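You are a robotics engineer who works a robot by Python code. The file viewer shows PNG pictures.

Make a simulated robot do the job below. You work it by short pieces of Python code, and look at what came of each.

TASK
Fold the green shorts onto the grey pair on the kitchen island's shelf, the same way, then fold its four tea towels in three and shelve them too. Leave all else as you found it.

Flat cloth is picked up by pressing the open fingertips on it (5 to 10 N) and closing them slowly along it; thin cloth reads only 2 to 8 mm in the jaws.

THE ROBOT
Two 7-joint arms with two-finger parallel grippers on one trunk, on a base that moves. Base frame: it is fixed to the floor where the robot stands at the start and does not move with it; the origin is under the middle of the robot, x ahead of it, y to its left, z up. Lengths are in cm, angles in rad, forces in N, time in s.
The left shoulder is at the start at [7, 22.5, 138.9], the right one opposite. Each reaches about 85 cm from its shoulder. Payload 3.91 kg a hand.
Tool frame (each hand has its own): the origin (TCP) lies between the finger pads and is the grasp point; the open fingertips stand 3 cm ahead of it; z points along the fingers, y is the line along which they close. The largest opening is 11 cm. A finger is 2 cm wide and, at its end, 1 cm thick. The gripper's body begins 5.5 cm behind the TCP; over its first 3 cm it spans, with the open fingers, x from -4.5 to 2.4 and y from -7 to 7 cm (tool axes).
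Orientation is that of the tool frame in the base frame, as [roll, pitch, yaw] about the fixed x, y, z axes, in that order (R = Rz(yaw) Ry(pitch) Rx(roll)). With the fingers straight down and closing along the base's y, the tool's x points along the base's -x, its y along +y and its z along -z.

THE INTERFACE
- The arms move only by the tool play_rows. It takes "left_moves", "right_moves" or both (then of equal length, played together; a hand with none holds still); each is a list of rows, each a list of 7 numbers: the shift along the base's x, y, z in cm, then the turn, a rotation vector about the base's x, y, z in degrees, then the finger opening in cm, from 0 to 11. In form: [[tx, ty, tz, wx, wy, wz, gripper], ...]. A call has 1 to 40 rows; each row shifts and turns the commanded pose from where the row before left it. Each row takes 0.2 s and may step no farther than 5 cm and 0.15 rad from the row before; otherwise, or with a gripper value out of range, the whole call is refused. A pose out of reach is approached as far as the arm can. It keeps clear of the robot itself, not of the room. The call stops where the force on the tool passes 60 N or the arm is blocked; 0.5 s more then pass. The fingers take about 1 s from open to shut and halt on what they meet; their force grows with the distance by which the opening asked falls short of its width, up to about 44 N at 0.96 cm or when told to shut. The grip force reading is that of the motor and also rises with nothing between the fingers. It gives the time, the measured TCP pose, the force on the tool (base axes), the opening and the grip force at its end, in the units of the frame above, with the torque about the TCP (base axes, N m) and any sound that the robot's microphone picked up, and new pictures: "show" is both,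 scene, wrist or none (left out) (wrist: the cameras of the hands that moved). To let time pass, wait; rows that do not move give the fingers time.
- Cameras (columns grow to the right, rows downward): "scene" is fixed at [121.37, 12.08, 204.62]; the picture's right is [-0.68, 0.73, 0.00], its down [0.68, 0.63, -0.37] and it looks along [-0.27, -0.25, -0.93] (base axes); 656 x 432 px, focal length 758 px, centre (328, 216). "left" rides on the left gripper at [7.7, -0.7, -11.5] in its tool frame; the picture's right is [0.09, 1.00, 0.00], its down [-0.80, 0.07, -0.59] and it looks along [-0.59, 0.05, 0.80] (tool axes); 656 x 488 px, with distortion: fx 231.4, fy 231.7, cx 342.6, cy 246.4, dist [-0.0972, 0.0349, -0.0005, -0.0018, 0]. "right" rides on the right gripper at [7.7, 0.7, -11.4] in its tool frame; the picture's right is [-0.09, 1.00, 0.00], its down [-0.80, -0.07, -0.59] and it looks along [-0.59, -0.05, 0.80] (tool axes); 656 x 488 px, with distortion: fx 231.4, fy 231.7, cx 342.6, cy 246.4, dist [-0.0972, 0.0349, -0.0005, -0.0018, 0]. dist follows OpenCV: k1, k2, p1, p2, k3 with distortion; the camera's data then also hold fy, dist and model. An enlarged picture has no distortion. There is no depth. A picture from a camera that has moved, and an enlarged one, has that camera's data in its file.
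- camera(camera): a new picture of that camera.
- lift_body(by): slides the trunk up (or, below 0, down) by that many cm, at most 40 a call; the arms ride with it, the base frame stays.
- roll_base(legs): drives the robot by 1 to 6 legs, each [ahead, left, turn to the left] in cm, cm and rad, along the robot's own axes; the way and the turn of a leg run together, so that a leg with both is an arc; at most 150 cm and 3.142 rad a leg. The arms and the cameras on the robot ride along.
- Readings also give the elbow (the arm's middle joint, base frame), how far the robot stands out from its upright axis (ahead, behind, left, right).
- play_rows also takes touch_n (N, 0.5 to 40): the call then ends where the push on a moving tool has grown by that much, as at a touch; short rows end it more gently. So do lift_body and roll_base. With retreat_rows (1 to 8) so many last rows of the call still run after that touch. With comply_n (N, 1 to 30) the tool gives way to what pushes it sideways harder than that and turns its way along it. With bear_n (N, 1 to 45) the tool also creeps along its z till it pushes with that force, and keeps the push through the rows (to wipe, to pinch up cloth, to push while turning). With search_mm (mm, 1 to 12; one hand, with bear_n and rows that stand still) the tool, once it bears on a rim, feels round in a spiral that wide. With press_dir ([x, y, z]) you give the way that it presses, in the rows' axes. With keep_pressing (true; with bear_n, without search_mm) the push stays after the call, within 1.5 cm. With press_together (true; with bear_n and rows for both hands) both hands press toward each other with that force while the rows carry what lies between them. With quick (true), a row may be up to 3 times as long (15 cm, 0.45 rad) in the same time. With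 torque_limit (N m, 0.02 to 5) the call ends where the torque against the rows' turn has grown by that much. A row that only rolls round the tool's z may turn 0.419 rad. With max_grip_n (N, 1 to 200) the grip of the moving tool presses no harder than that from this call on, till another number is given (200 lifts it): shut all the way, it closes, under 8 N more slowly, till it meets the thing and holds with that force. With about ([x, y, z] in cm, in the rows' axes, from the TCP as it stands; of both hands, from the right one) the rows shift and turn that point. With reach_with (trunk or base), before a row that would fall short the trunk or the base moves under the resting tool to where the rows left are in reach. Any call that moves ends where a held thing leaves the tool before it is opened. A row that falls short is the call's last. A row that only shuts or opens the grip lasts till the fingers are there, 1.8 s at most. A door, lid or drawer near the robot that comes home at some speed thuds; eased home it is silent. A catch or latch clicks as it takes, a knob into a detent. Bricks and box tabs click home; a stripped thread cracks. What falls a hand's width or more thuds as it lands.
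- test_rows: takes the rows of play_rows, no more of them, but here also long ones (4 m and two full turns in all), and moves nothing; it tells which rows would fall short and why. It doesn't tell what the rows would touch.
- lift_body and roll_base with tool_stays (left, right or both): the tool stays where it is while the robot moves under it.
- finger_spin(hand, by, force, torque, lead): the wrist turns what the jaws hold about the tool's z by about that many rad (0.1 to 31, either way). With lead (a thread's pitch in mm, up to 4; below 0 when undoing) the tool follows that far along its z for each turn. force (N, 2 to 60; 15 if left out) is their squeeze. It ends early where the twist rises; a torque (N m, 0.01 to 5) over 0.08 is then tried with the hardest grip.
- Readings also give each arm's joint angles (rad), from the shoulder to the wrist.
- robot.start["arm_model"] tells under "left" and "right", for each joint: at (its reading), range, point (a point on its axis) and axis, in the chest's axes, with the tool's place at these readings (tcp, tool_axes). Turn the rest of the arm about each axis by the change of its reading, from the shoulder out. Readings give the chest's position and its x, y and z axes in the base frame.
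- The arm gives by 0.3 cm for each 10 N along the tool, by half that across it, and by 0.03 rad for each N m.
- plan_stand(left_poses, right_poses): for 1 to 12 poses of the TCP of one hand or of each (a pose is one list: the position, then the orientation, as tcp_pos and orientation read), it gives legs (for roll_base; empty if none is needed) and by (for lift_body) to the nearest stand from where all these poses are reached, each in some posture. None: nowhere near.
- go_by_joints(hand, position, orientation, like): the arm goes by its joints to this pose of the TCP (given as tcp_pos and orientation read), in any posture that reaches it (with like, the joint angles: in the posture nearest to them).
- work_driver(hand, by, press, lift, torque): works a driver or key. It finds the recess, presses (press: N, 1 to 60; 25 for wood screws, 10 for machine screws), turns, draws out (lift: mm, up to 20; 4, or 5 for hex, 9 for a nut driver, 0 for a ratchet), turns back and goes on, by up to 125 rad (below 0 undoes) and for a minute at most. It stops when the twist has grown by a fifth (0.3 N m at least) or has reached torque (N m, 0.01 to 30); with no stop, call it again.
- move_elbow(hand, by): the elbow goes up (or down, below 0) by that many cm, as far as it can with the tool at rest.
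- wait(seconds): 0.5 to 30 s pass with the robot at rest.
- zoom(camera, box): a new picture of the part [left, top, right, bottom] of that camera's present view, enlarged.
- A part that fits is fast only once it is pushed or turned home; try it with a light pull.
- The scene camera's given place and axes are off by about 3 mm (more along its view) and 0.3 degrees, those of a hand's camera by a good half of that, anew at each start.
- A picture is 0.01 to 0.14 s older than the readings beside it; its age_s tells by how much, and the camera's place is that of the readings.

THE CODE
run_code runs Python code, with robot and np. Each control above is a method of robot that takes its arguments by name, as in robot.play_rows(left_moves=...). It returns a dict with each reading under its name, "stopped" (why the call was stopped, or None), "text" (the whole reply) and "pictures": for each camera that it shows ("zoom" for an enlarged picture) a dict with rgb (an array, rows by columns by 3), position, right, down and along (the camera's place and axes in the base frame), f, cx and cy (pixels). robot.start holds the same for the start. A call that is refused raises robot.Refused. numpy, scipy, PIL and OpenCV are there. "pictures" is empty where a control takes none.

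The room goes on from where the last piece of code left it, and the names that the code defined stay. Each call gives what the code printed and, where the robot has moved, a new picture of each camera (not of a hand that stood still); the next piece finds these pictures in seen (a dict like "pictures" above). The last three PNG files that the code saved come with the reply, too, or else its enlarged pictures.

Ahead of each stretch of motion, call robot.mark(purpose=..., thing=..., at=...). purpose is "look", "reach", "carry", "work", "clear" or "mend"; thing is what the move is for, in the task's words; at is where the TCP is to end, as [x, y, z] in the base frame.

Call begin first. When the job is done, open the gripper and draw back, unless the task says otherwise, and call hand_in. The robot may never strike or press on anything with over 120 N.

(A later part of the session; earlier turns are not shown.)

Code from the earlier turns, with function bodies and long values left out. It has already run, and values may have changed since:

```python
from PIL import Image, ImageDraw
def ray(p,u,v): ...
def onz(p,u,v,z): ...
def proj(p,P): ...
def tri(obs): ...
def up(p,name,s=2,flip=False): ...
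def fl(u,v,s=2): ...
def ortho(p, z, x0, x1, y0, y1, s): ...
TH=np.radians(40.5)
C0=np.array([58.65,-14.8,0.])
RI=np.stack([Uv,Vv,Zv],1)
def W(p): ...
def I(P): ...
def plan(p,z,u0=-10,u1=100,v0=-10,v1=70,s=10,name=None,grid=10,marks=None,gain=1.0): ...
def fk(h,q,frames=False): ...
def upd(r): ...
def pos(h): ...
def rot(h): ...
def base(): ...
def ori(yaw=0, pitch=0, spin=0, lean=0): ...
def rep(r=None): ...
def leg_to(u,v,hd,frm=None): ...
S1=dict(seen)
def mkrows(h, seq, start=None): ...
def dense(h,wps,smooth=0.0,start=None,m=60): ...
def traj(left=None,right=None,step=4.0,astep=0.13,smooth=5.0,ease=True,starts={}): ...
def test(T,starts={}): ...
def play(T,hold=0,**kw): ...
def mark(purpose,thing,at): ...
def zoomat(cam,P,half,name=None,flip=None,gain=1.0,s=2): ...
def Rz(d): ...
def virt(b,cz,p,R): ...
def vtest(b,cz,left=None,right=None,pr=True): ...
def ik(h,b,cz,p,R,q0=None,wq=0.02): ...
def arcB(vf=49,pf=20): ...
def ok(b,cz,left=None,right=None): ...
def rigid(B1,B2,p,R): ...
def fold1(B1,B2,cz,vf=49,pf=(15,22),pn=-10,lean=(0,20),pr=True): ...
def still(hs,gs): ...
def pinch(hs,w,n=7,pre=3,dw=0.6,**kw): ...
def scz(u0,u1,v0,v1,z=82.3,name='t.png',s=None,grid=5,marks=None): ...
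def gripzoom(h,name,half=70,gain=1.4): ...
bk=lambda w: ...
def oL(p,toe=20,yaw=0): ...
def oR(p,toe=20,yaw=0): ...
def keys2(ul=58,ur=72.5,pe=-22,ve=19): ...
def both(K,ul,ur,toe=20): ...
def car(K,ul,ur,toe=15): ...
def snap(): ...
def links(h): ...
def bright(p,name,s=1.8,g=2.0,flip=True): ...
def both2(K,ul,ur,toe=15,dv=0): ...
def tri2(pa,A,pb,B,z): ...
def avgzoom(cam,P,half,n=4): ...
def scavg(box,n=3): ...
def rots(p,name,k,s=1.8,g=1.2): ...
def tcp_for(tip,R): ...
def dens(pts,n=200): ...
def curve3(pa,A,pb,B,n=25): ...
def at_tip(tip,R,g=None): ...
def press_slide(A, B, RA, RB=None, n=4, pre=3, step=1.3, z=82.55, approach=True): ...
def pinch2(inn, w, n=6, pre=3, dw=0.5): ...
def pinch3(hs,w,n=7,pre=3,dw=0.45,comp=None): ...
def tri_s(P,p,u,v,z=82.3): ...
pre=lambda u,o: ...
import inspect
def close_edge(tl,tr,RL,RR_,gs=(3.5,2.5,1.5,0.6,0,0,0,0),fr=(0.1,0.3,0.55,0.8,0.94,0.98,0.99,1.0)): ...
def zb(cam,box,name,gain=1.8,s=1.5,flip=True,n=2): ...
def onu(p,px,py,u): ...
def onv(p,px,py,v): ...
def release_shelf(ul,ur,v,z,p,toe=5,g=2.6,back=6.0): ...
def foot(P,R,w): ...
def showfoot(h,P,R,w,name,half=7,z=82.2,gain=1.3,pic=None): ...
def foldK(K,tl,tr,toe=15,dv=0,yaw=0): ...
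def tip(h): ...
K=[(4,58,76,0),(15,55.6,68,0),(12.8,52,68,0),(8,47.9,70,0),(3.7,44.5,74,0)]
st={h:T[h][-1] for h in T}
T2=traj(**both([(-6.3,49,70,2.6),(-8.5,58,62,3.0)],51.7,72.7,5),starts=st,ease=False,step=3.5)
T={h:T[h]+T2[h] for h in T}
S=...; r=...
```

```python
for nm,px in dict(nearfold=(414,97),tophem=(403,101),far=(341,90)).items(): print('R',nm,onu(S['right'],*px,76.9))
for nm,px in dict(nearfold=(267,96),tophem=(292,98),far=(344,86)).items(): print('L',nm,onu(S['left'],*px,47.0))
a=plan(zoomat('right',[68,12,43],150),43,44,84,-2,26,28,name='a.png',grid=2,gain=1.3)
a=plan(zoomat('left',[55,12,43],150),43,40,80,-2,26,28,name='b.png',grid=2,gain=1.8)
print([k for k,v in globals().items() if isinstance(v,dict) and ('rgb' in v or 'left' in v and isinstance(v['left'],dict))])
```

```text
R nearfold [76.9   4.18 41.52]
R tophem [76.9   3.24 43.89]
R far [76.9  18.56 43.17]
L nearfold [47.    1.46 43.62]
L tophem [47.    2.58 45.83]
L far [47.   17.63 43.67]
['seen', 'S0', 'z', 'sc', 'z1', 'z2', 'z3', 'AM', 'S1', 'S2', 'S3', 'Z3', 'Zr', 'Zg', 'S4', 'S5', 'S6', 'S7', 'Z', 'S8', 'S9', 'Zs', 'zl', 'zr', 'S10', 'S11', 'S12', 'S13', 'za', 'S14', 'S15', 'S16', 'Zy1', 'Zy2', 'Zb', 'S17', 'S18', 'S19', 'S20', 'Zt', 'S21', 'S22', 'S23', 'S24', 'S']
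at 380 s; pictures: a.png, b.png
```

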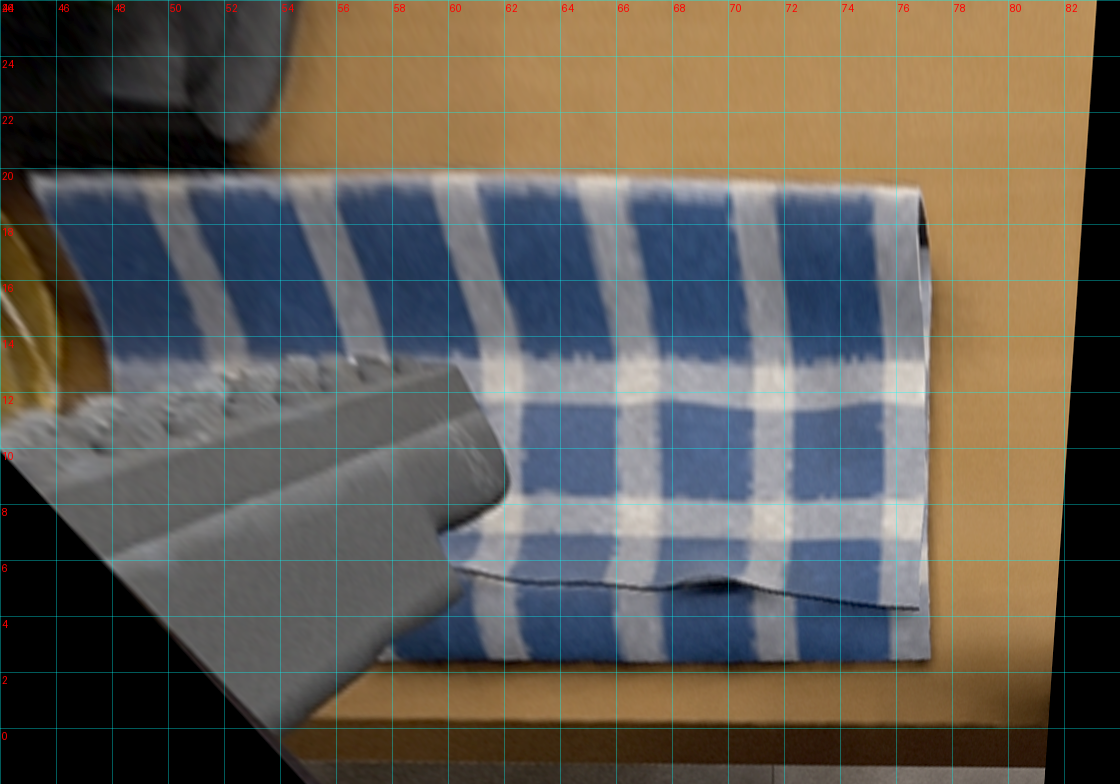

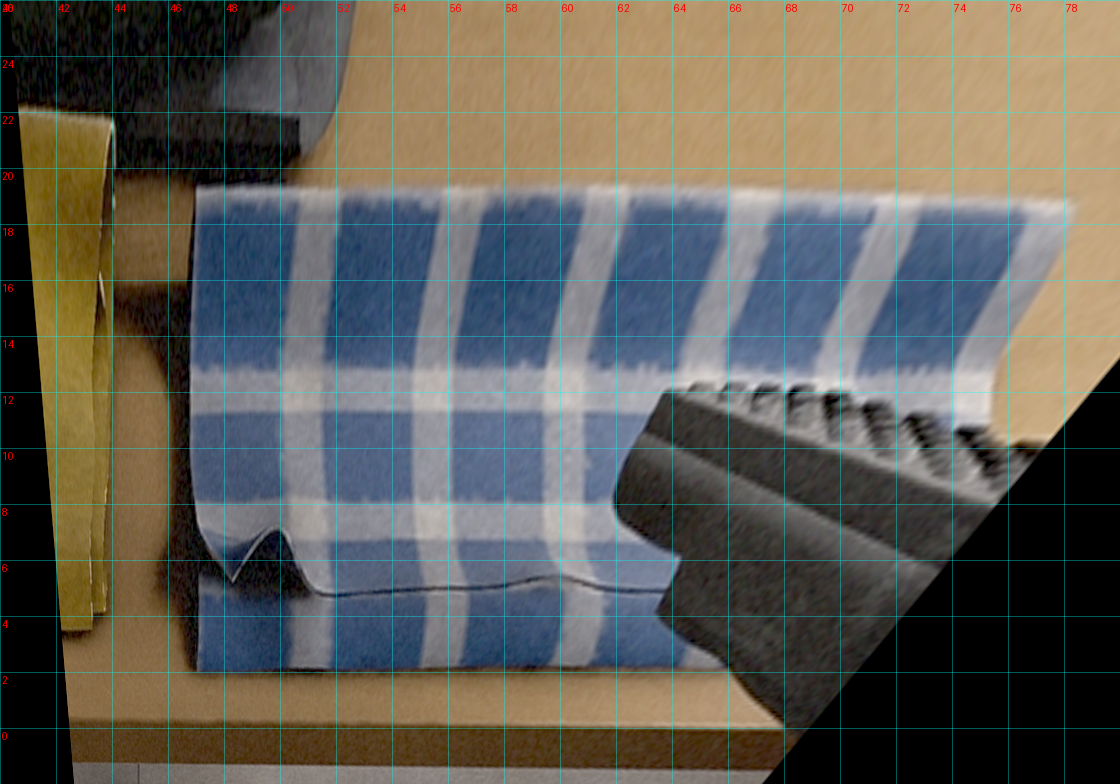

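```python
cands=[]
for k in ['S%d'%i for i in range(25)]:
    for h in('left','right'):
        p=globals()[k].get(h)
        if p is None: continue
        uv=proj(p,W([[-75,10,74],[-75,-30,74],[-75,50,74]]))
        ok=[(0<x<656 and 0<y<488 and not(60<x<620 and y>262)) for x,y in uv]
        if any(ok): cands.append((k,h));print(k,h,I(p['position']).round(0),uv.round(0).tolist(),ok)
ims=[Image.fromarray((255*(globals()[k][h]['rgb']/255.)**(1/1.4)).astype(np.uint8)) for k,h in cands[:12]]
if ims:
    M=Image.new('RGB',(656*3,488*((len(ims)+2)//3)))
    for i,m in enumerate(ims): M.paste(m,(656*(i%3),488*(i//3)))
    M.save('a.png')
```

```text
S1 right [ -9. -19.  96.] [[1022.0, 297.0], [529226.0, -220980.0], [630.0, 396.0]] [np.False_, np.False_, True]
at 380 s; pictures: a.png
```

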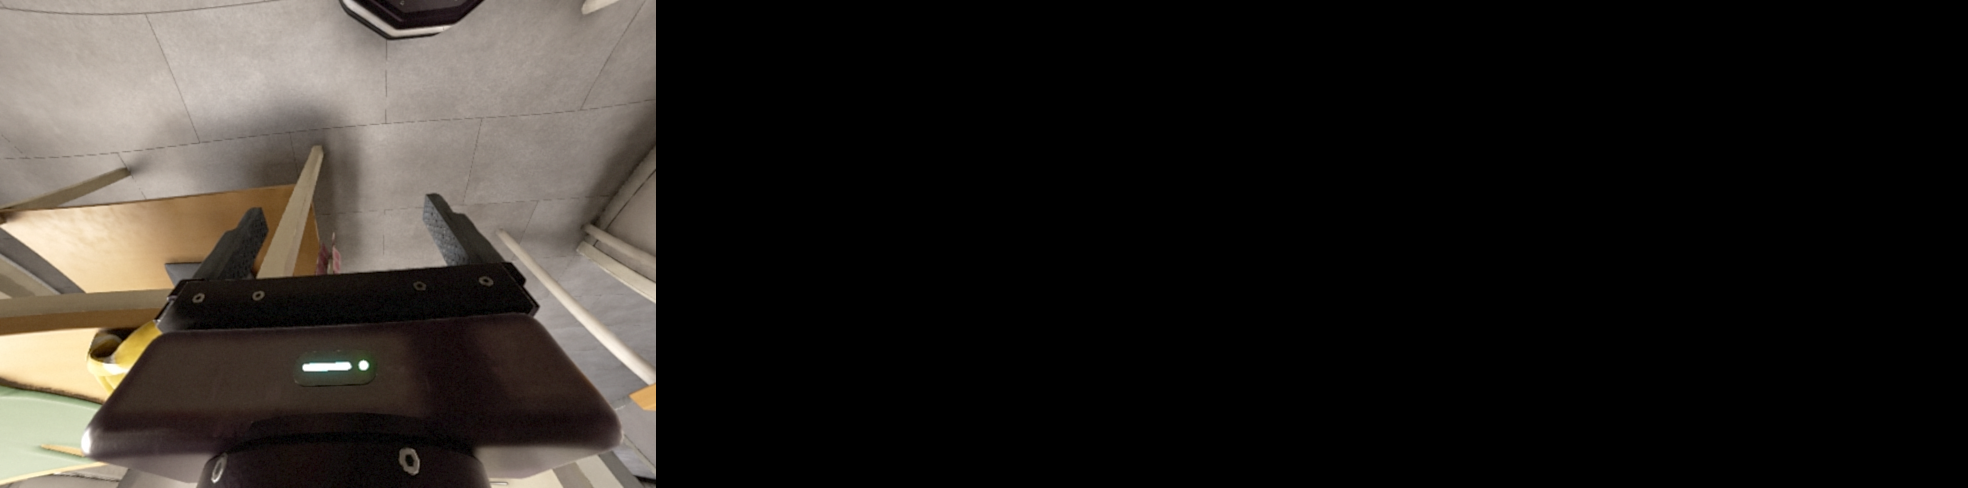

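```python
print(I([0,0,0]))
p=S1['right']
for px in[(502,233),(587,228),(580,250),(585,12)]: print(px,I(onz(p,*px,0)))
print(I(onz(p,630,396,74)),I(onz(p,656,383,74)),I(onz(p,645,409,74)))
ims=[]
for k,h in[('S0','left'),('S0','right'),('S1','left'),('S1','right')]:
    q=globals()[k][h];print(k,h,I(q['position']).round(0),(np.array(q['along'])@RI).round(2))
    plan(q,0,-140,20,-100,100,3.2,name='t.png',grid=20,gain=1.3);ims.append(Image.open('t.png').copy())
M=Image.new('RGB',(ims[0].width*2,ims[0].height*2))
for i,m in enumerate(ims): M.paste(m,(m.width*(i%2),m.height*(i//2)))
M.save('a.png')
M=Image.new('RGB',(656*2,488*2))
for i,(k,h) in enumerate([('S0','left'),('S0','right'),('S1','left'),('S1','right')]): M.paste(Image.fromarray(globals()[k][h]['rgb']).rotate(180),(656*(i%2),488*(i//2)))
M.save('b.png')
```

```text
[-49.34 -34.99   0.  ]
(502, 233) [-85.79  50.8    0.  ]
(587, 228) [-131.7   51.8    0. ]
(580, 250) [-136.08   66.74    0.  ]
(585, 12) [-84.3  -29.02   0.  ]
[-75.16  50.3   74.  ] [-74.53  41.91  74.  ] [-83.24  58.47  74.  ]
S0 left [-36.  -0. 102.] [ 0.34  0.48 -0.8 ]
S0 right [-10. -22.  96.] [ 0.42  0.42 -0.81]
S1 left [-43. -19. 102.] [-0.05  0.59 -0.8 ]
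S1 right [ -9. -19.  96.] [ 0.05  0.59 -0.81]
at 380 s; pictures: t.png, a.png, b.png
```

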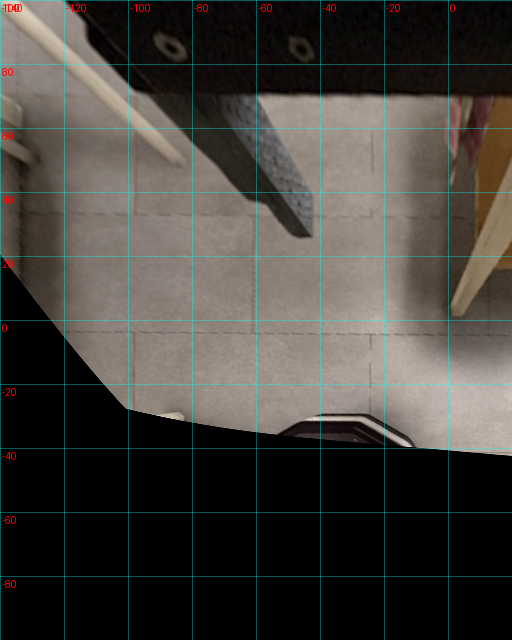

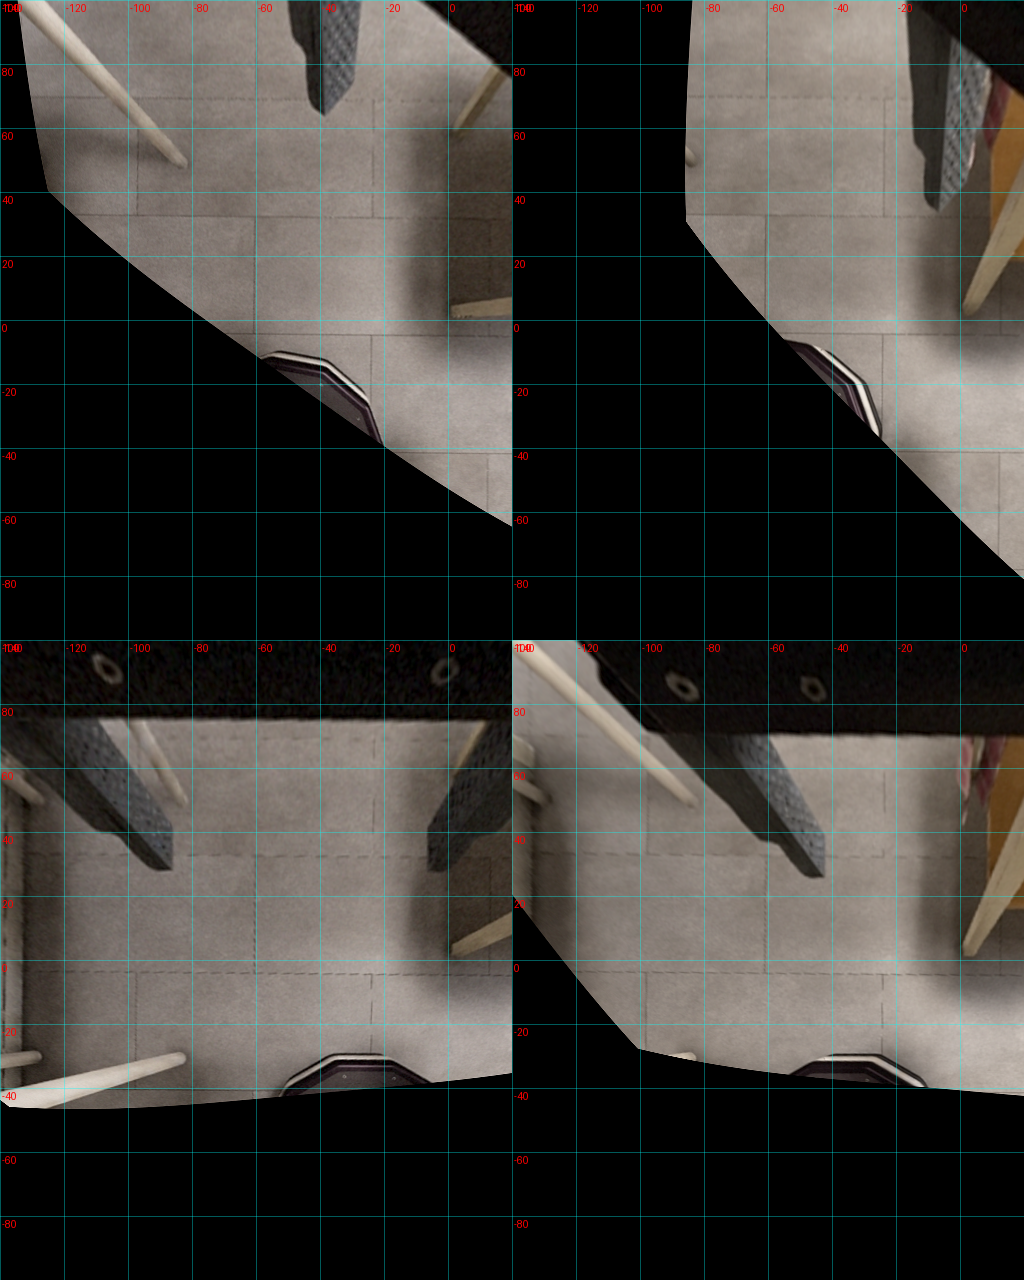

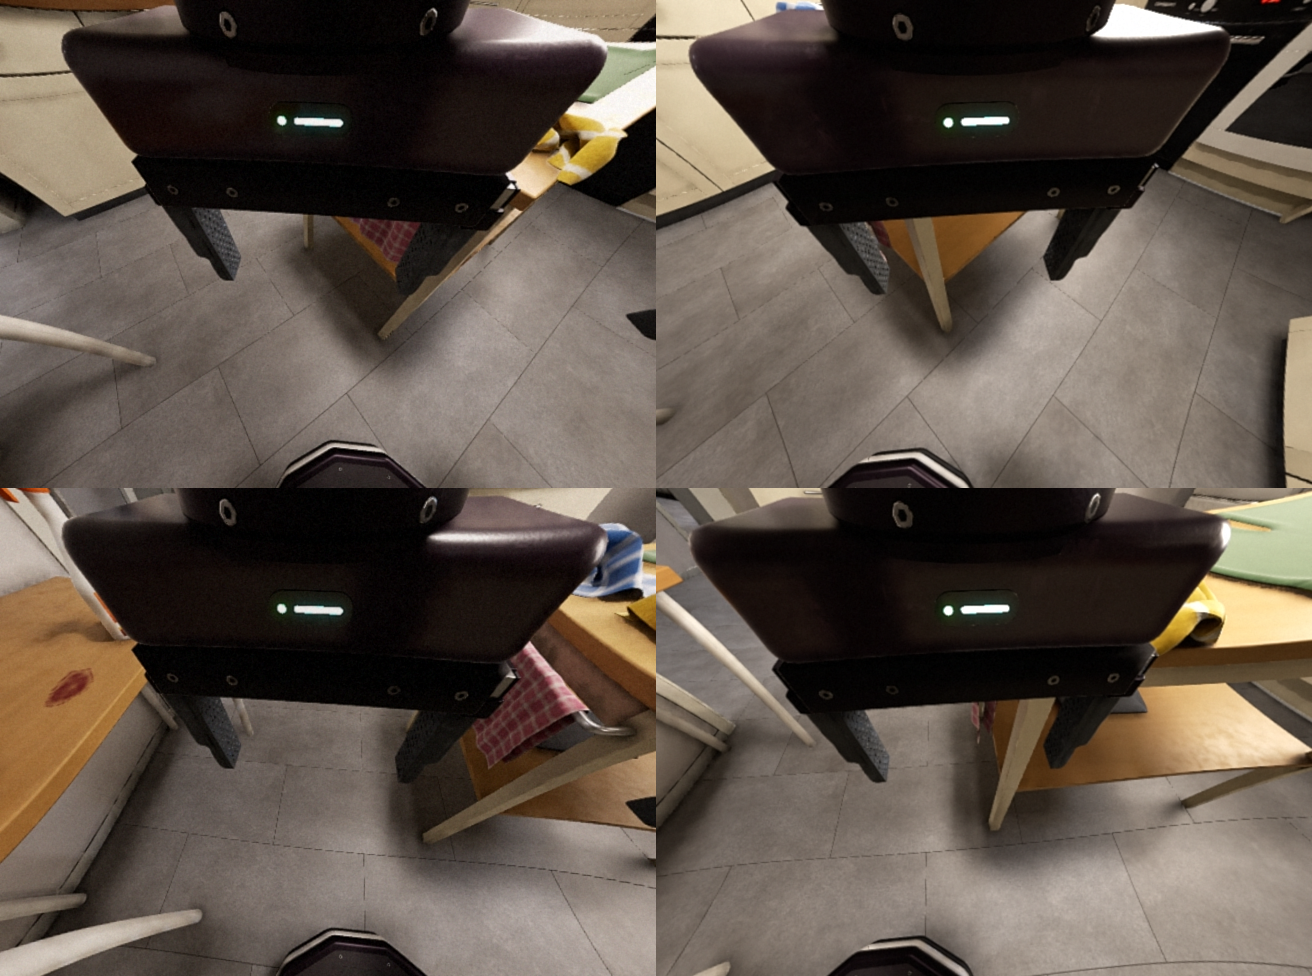

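```python
pl,pr=S1['left'],S1['right']
for z in(70,74,78,82,86):
    print(z,[I(onz(pl,*px,z)).round(1)[:2].tolist() for px in[(655,130),(600,205),(520,312)]],[I(onz(pr,*px,z)).round(1)[:2].tolist() for px in[(630,396),(655,384)]])
up(pl,'a.png',2,True)
up(pr,'b.png',2,True)
```

```text
70 [[-83.8, -17.9], [-85.9, -7.6], [-88.1, 19.8]] [[-87.3, 63.0], [-86.8, 53.7]]
74 [[-78.6, -18.1], [-80.5, -9.1], [-82.4, 14.9]] [[-75.2, 50.3], [-74.7, 42.5]]
78 [[-73.5, -18.2], [-75.1, -10.5], [-76.7, 10.0]] [[-63.0, 37.6], [-62.7, 31.2]]
82 [[-68.3, -18.4], [-69.7, -12.0], [-71.0, 5.1]] [[-50.9, 24.9], [-50.6, 20.0]]
86 [[-63.2, -18.6], [-64.2, -13.5], [-65.3, 0.2]] [[-38.7, 12.3], [-38.5, 8.8]]
at 380 s; pictures: a.png, b.png
```

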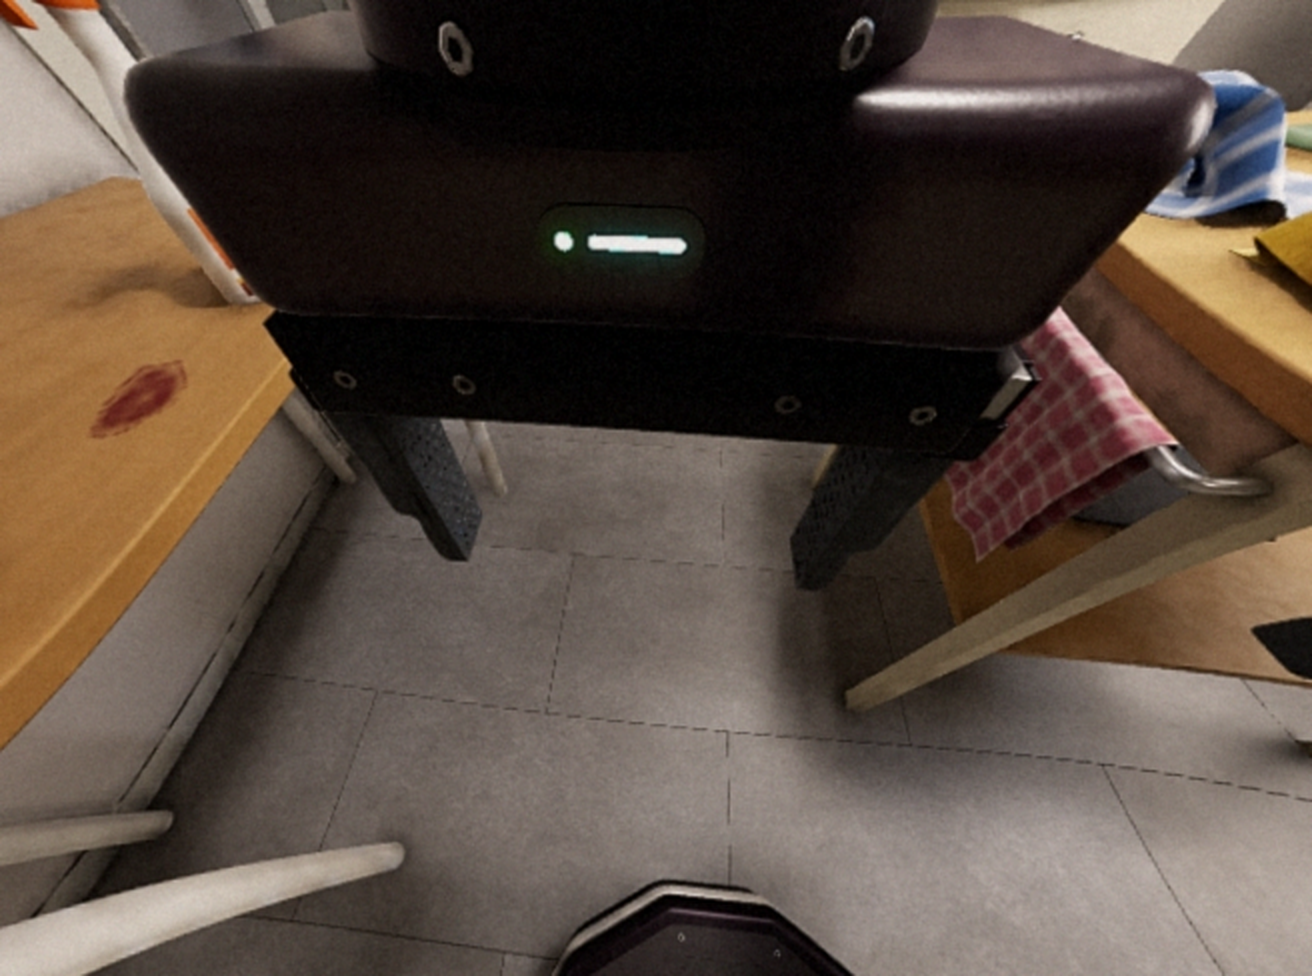

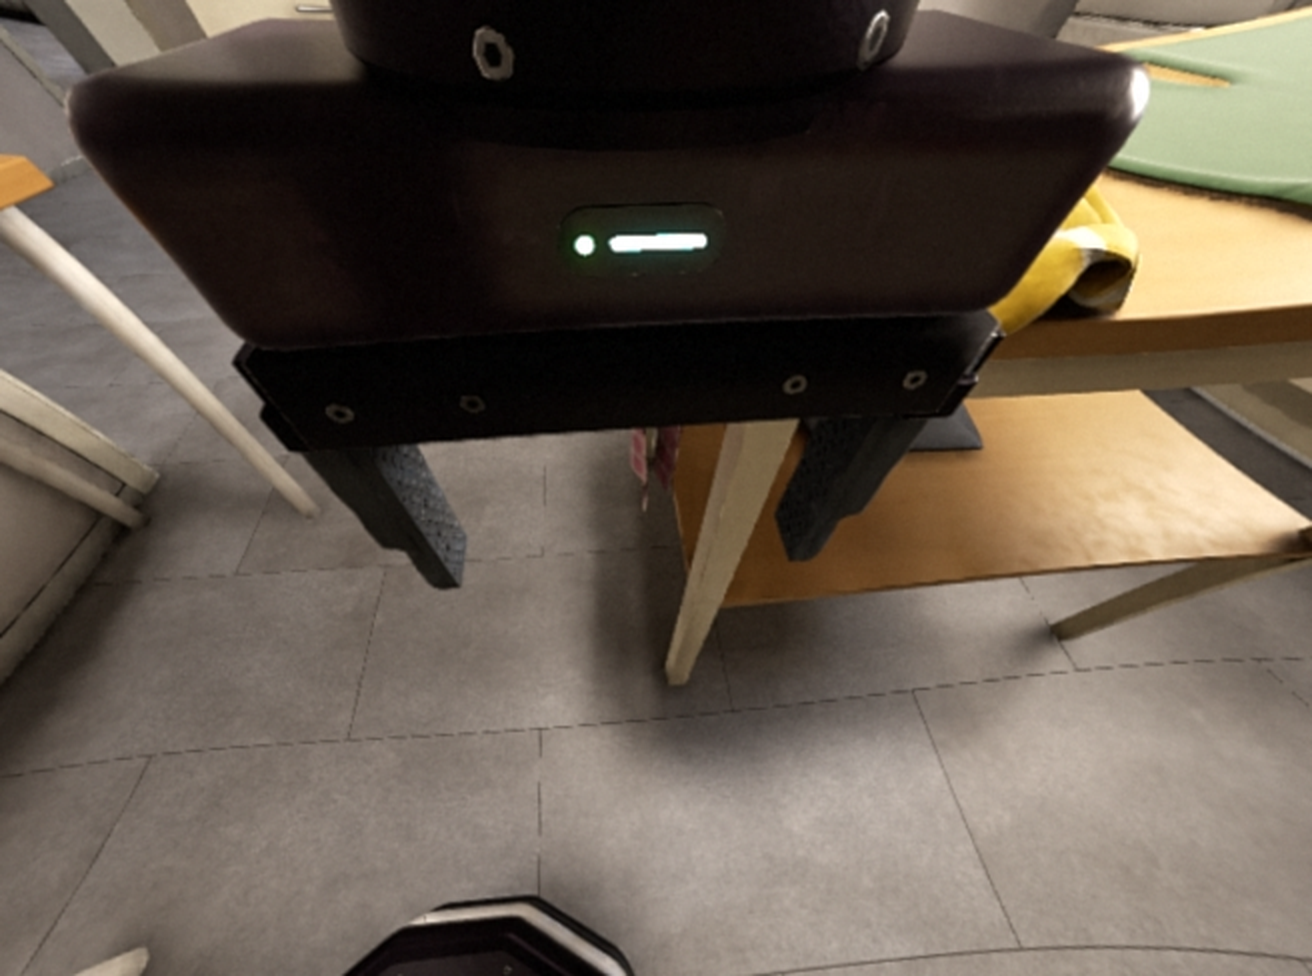

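```python
RI0,C00,TH0=RI.copy(),np.array(C0,float).copy(),TH
def set_frame(n):
    global RI,C0,TH
    if n=='front': RI,C0,TH=RI0,C00,TH0
    else: RI,C0,TH=RI0@Rz(-90),C00+RI0@np.array([0,61.,0]),TH0-np.pi/2
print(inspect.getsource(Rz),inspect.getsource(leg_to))
set_frame('end');print(base(),I(RI0@np.array([-3.3,17,0])+C00));set_frame('front');print(base())
b=base()
for cz in(89,80,72):
  for p,toe in((120,10),(135,15),(148,20)):
    print(p,toe,end=' ')
    vtest(b,cz,left=[at_tip([b[0]-10,b[1]+38,54],oL(95,10),3),at_tip([b[0]-9,b[1]+39,55],oL(p,toe),3),at_tip([b[0]-9,b[1]+43,59],oL(p,toe),3)],
               right=[at_tip([b[0]+10,b[1]+38,54],oR(95,10),3),at_tip([b[0]+9,b[1]+39,55],oR(p,toe),3),at_tip([b[0]+9,b[1]+43,59],oR(p,toe),3)])
```

```text
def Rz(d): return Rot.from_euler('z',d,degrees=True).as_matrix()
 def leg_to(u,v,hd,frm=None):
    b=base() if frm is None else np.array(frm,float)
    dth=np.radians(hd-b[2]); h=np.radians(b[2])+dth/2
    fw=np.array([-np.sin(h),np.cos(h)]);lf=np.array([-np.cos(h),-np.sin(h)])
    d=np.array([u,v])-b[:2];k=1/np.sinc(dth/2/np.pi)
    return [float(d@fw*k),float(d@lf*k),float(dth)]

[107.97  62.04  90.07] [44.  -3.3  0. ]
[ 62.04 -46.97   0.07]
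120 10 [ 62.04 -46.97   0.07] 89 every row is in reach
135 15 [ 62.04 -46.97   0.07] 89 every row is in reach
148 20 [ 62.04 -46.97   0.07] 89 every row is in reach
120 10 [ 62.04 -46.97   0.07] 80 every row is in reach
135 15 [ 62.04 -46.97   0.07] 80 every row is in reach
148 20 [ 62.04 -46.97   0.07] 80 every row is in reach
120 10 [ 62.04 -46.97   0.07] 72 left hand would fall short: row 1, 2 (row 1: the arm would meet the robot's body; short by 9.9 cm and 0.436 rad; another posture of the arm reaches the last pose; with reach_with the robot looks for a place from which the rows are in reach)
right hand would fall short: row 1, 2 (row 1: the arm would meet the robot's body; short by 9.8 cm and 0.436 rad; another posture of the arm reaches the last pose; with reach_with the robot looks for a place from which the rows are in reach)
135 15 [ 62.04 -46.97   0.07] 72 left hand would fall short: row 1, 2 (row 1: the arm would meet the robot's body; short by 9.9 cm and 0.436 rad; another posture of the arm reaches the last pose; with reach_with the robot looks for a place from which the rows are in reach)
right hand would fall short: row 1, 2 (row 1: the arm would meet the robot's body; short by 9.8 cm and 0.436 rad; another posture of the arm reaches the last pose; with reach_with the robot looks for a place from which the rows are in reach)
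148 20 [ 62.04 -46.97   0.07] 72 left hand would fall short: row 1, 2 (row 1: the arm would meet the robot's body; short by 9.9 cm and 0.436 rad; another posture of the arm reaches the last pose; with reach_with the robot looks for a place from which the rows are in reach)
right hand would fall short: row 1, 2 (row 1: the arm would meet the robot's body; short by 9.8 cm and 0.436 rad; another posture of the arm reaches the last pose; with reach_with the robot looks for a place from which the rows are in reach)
at 380 s; pictures: scene
```

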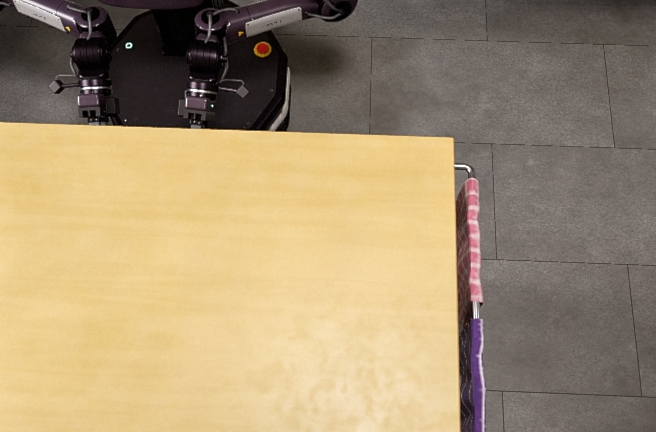

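```python
mark('reach','pink tea towel',[-6,25,56])
T=traj(left=[at_tip([b[0]-9.5,b[1]+37,53],oL(112,12),3)],right=[at_tip([b[0]+9.5,b[1]+37,53],oR(112,12),3)]);r=test(T)
if 'every' in r['text']:
    r=play(T);print(links('left').round(1))
    legs=[leg_to(0,-47,0),leg_to(-47,0,-90,frm=[0,-47,0]),leg_to(-47,17,-90,frm=[-47,0,-90])];print(legs)
    r=upd(robot.roll_base(legs=legs));set_frame('end');rep(r)
    S=snap();bright(S['left'],'a.png',1.5,1.5);bright(S['right'],'b.png',1.5,1.3)
```

```text
TEST every row is in reach
[[ 39.4 -40.3  88.9]
 [ 26.6 -46.5  62.5]
 [ 48.5 -37.7  46.5]
 [ 47.9 -30.3  45. ]
 [ 51.8 -13.1  52. ]]
[[0.009481103939366903, 62.036321052675454, -0.0011416529422965116], [4.316017066950473e-15, 73.82742735936013, -1.5707963267948966], [1.0409497792752501e-15, 17.0, 0.0]]
stopped: None
left [ 33.35 -12.37  51.91] z [0.22 0.91 0.36] y [-0.   -0.37  0.93] F [-3.19 -5.43 -3.2 ] w 3.04 g 0.1 elb [  7.59 -45.52  62.5 ] q [-0.267, 0.501, -1.105, 1.611, 1.21, 0.649, -1.141]
right [ 53.55 -12.74  51.96] z [-0.2   0.91  0.36] y [ 0.    0.37 -0.93] F [ 0.09 -0.21 -1.6 ] w 2.94 g 0.1 elb [ 78.64 -46.1   62.5 ] q [-0.244, 0.515, -1.14, 1.611, 1.232, 0.632, -1.129]
base [ 42.96 -46.9   -1.09] chest z 88.93 t 390.6
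at 391 s; pictures: scene, right, left, a.png, b.png
```

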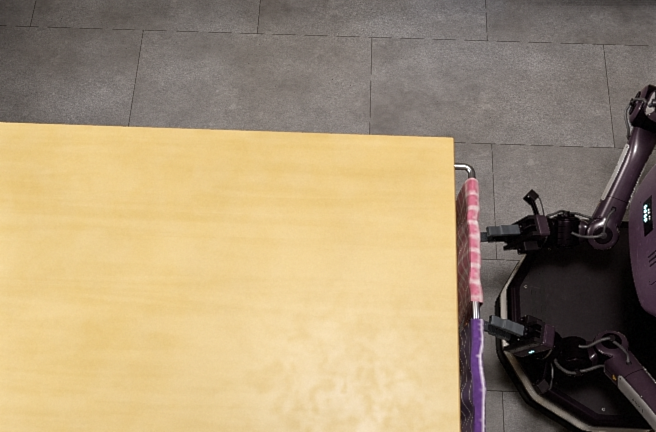

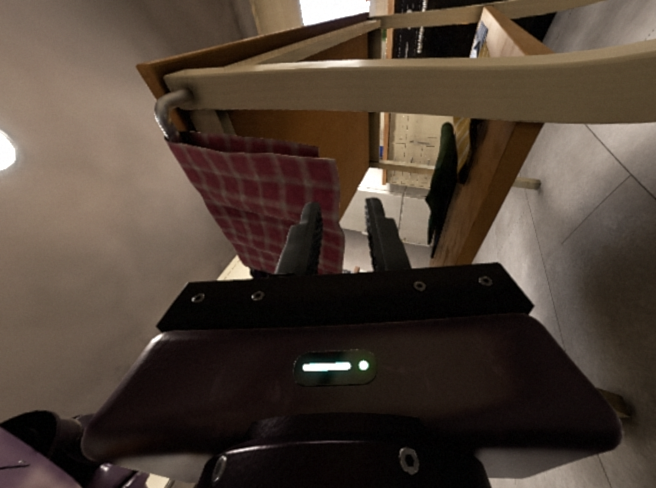

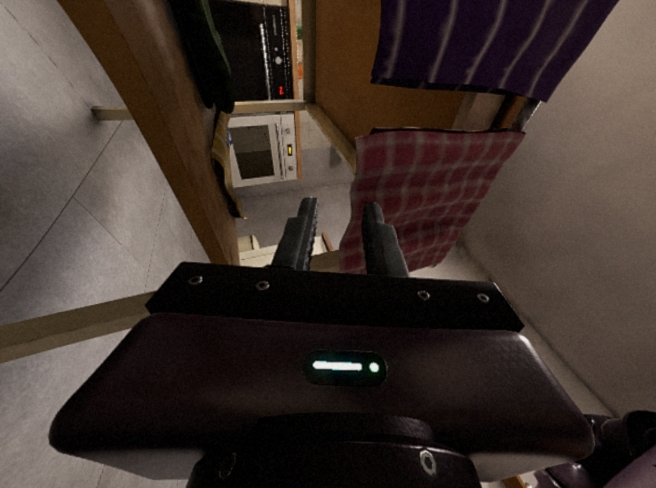

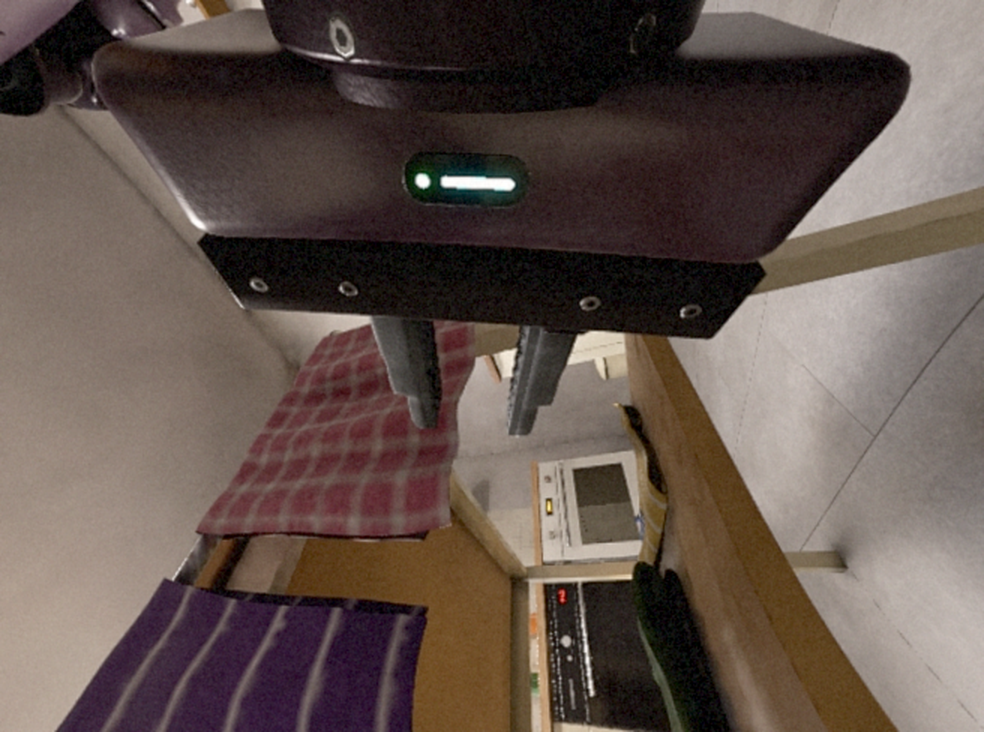

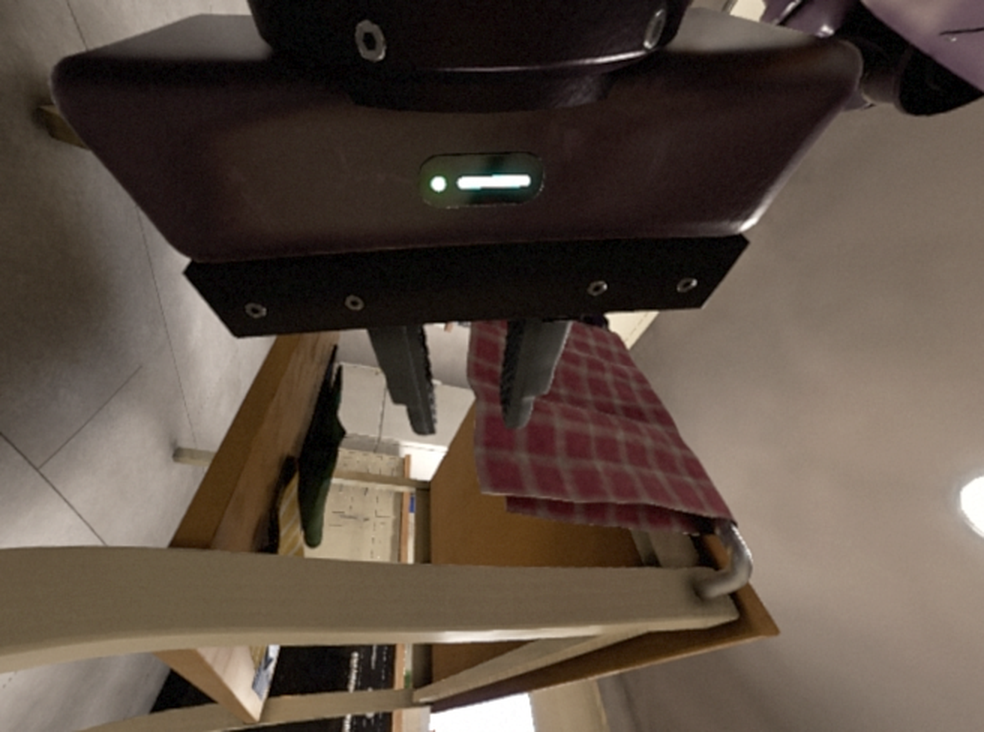

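```python
zl=zb('left',[310,110,530,275],'a.png',1.9,flip=False,n=4);zr=zb('right',[160,110,380,275],'b.png',1.7,flip=False,n=3)
Zs=scavg([430,150,530,330]);up(Zs,'c.png',2);print(Zs['rgb'].shape)
```

```text
(432, 656, 3)
at 391 s; pictures: a.png, b.png, c.png
```

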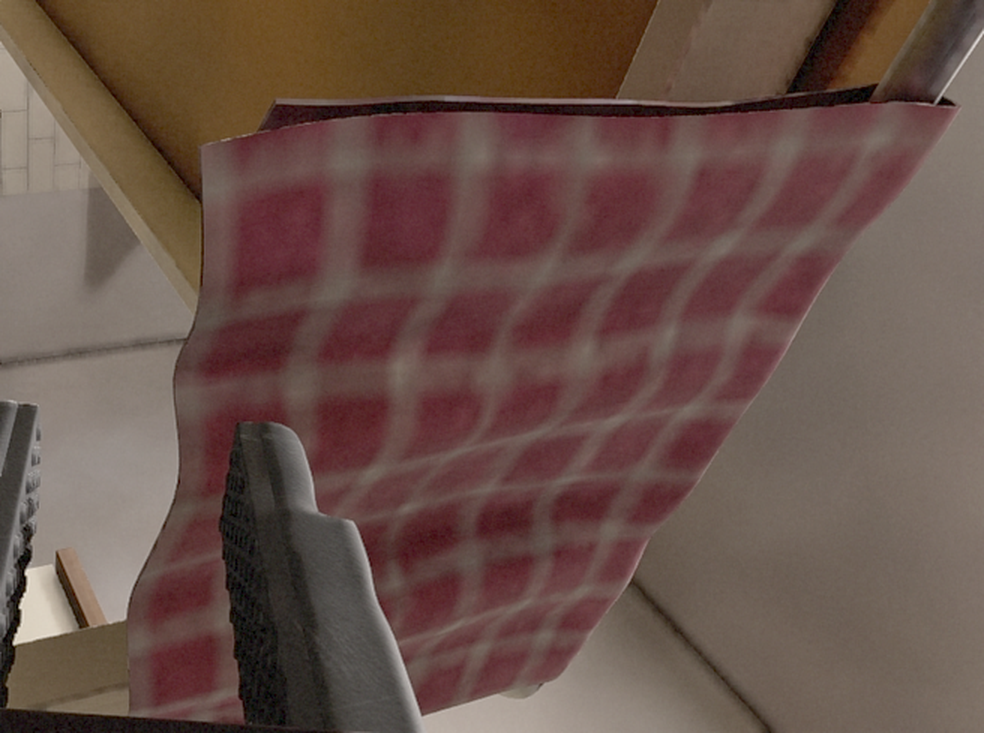

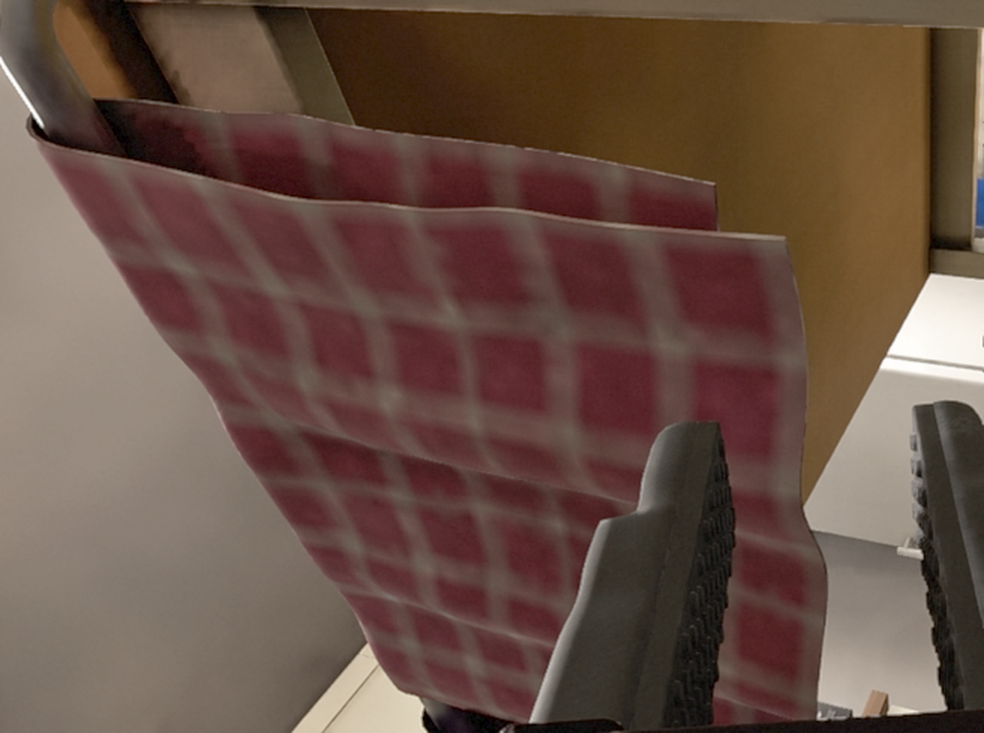

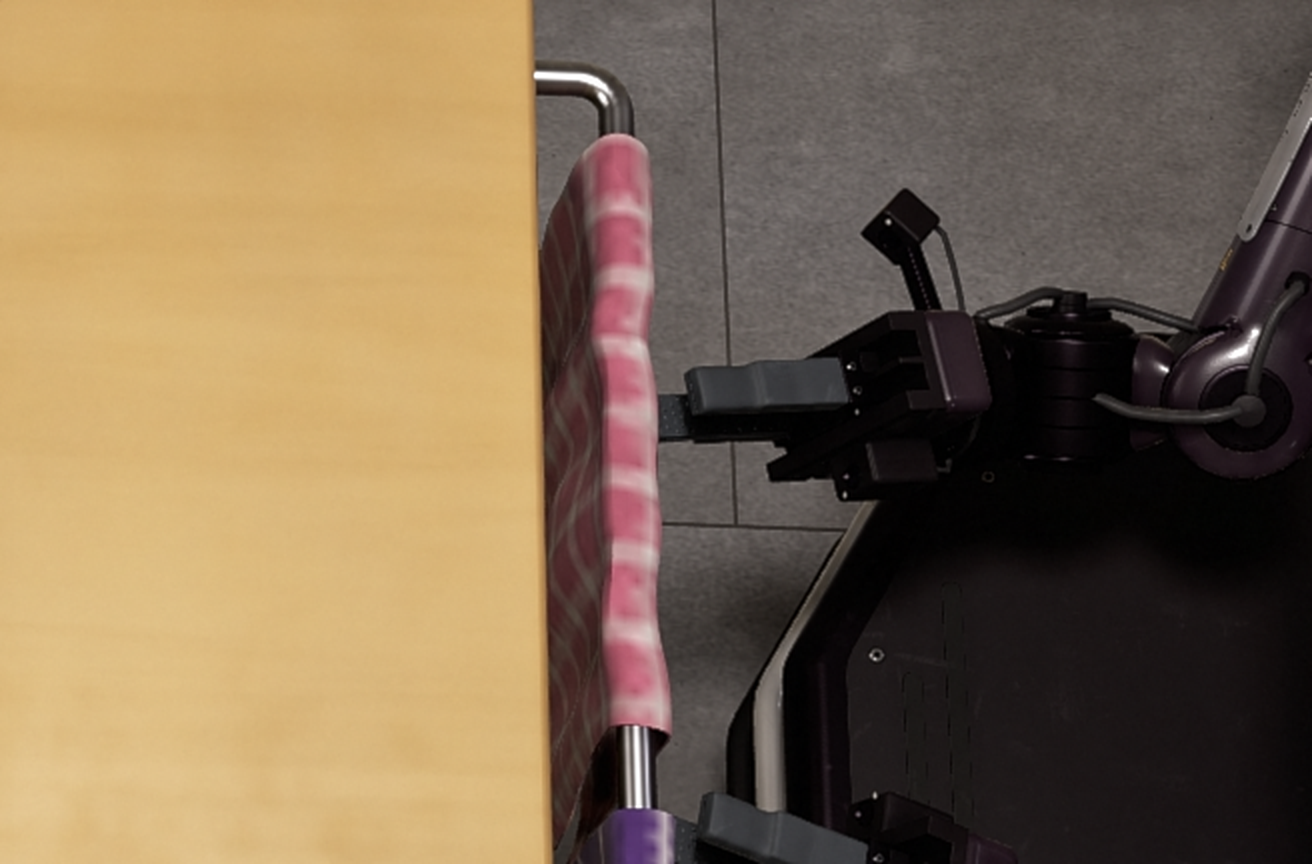

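```python
Lp=[(205,190),(195,330),(177,400),(176,520),(143,578),(129,632),(131,706)]
Rp=[(805,365),(804,470),(818,553),(825,615),(822,655)]
for i,a in enumerate(Lp):
    print(i,onv(zl,a[0]/1.5,a[1]/1.5,-4.4).round(1),[ (j,I(tri([(zl,a[0]/1.5,a[1]/1.5),(zr,c[0]/1.5,c[1]/1.5)])[0]).round(1).tolist(),tri([(zl,a[0]/1.5,a[1]/1.5),(zr,c[0]/1.5,c[1]/1.5)])[1][0]) for j,c in enumerate(Rp) if -7<I(tri([(zl,a[0]/1.5,a[1]/1.5),(zr,c[0]/1.5,c[1]/1.5)])[0])[1]<-2])
for c in Rp: print(onv(zr,c[0]/1.5,c[1]/1.5,-4.4).round(1))
print('outer corners',onv(zl,203/1.5,147/1.5,-4.4),onv(zr,784/1.5,238/1.5,-4.4))
print('inner corners',onv(zl,275/1.5,100/1.5,-2.2),onv(zr,716/1.5,184/1.5,-2.2))
print('top',onv(zl,957/1.5,103/1.5,-4.2),onv(zr,30/1.5,128/1.5,-4.2))
for x,y in[(345,160),(475,155),(585,160),(690,160),(790,148),(880,140)]: print(onv(zl,x/1.5,y/1.5,-4.4).round(1))
```

```text
0 [32.  -4.4 56.1] []
1 [35.2 -4.4 56.3] []
2 [37.1 -4.4 56.1] [(4, [38.3, -2.9, 56.8], 0.06)]
3 [41.2 -4.4 56.6] [(2, [42.8, -2.7, 57.0], 0.43), (3, [41.5, -3.9, 56.4], 0.39), (4, [40.7, -4.7, 56.1], 0.25)]
4 [43.3 -4.4 55.9] [(1, [45.8, -2.3, 56.9], 0.01), (2, [44.1, -3.7, 56.1], 0.05), (3, [42.8, -4.8, 55.6], 0.04), (4, [41.9, -5.5, 55.4], 0.08)]
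5 [45.6 -4.4 55.6] [(1, [46.9, -3.4, 56.2], 0.11), (2, [45.2, -4.7, 55.6], 0.06), (3, [43.9, -5.7, 55.1], 0.07), (4, [43.1, -6.3, 54.9], 0.17)]
6 [49.6 -4.4 56.1] [(0, [50.4, -3.8, 56.1], 0.24), (1, [48.4, -5.1, 55.6], 0.07), (2, [46.8, -6.2, 55.0], 0.1), (3, [45.5, -7.0, 54.6], 0.08)]
[50.9 -4.4 55.5]
[47.8 -4.4 55.9]
[44.9 -4.4 55.8]
[42.3 -4.4 55.8]
[40.4 -4.4 56. ]
outer corners [31.2  -4.4  55.89] [53.92 -4.4  55.71]
inner corners [31.37 -2.2  58.51] [53.83 -2.2  58.26]
top [31.65 -4.2  77.44] [54.7  -4.2  77.22]
[31.7 -4.4 59.1]
[31.8 -4.4 62.3]
[32.1 -4.4 65.5]
[32.4 -4.4 68.7]
[32.3 -4.4 71.9]
[32.3 -4.4 75. ]
at 391 s; pictures: none, as the robot has not moved
```

```python
RL,RR_=oL(138,14),oR(138,14)
PL=np.array([33.3,-3.75,57.6]);PR=np.array([51.9,-3.75,57.5])
mark('reach','pink tea towel',tcp_for(PL,RL))
T=traj(left=[at_tip(PL-4.5*RL[:,2],RL,3.3),at_tip(PL,RL,3.3)],right=[at_tip(PR-4.5*RR_[:,2],RR_,3.3),at_tip(PR,RR_,3.3)],step=2,smooth=2);r=test(T)
if 'every' in r['text']:
    r=play(T);rep(r);print(tip('left'),tip('right'));print(links('left').round(1));S=snap();gripzoom('left','a.png',80,1.8);gripzoom('right','b.png',80,1.6)
```

```text
TEST every row is in reach
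stopped: None
left [32.55 -5.72 55.48] z [0.24 0.65 0.72] y [-0.   -0.75  0.67] F [-4.07 -4.15 -3.  ] w 3.34 g 0.0 elb [ 14.82 -41.83  59.5 ] q [-0.134, 0.236, -0.766, 1.281, 1.138, 1.171, -1.014]
right [52.59 -5.69 55.32] z [-0.24  0.65  0.72] y [ 0.    0.75 -0.67] F [ 0.78 -0.01 -1.  ] w 3.24 g 0.0 elb [ 70.42 -41.71  59.3 ] q [-0.096, 0.213, -0.815, 1.241, 1.15, 1.166, -1.012]
base [ 42.92 -46.9   -1.09] chest z 88.93 t 392.5
[33.27 -3.78 57.65] [51.86 -3.75 57.49]
[[ 20.4 -39.7  88.9]
 [ 14.7 -42.1  59.5]
 [ 30.7 -25.1  43. ]
 [ 27.9 -18.3  41.8]
 [ 32.4  -6.   55.6]]
at 393 s; pictures: scene, right, left, a.png, b.png
```

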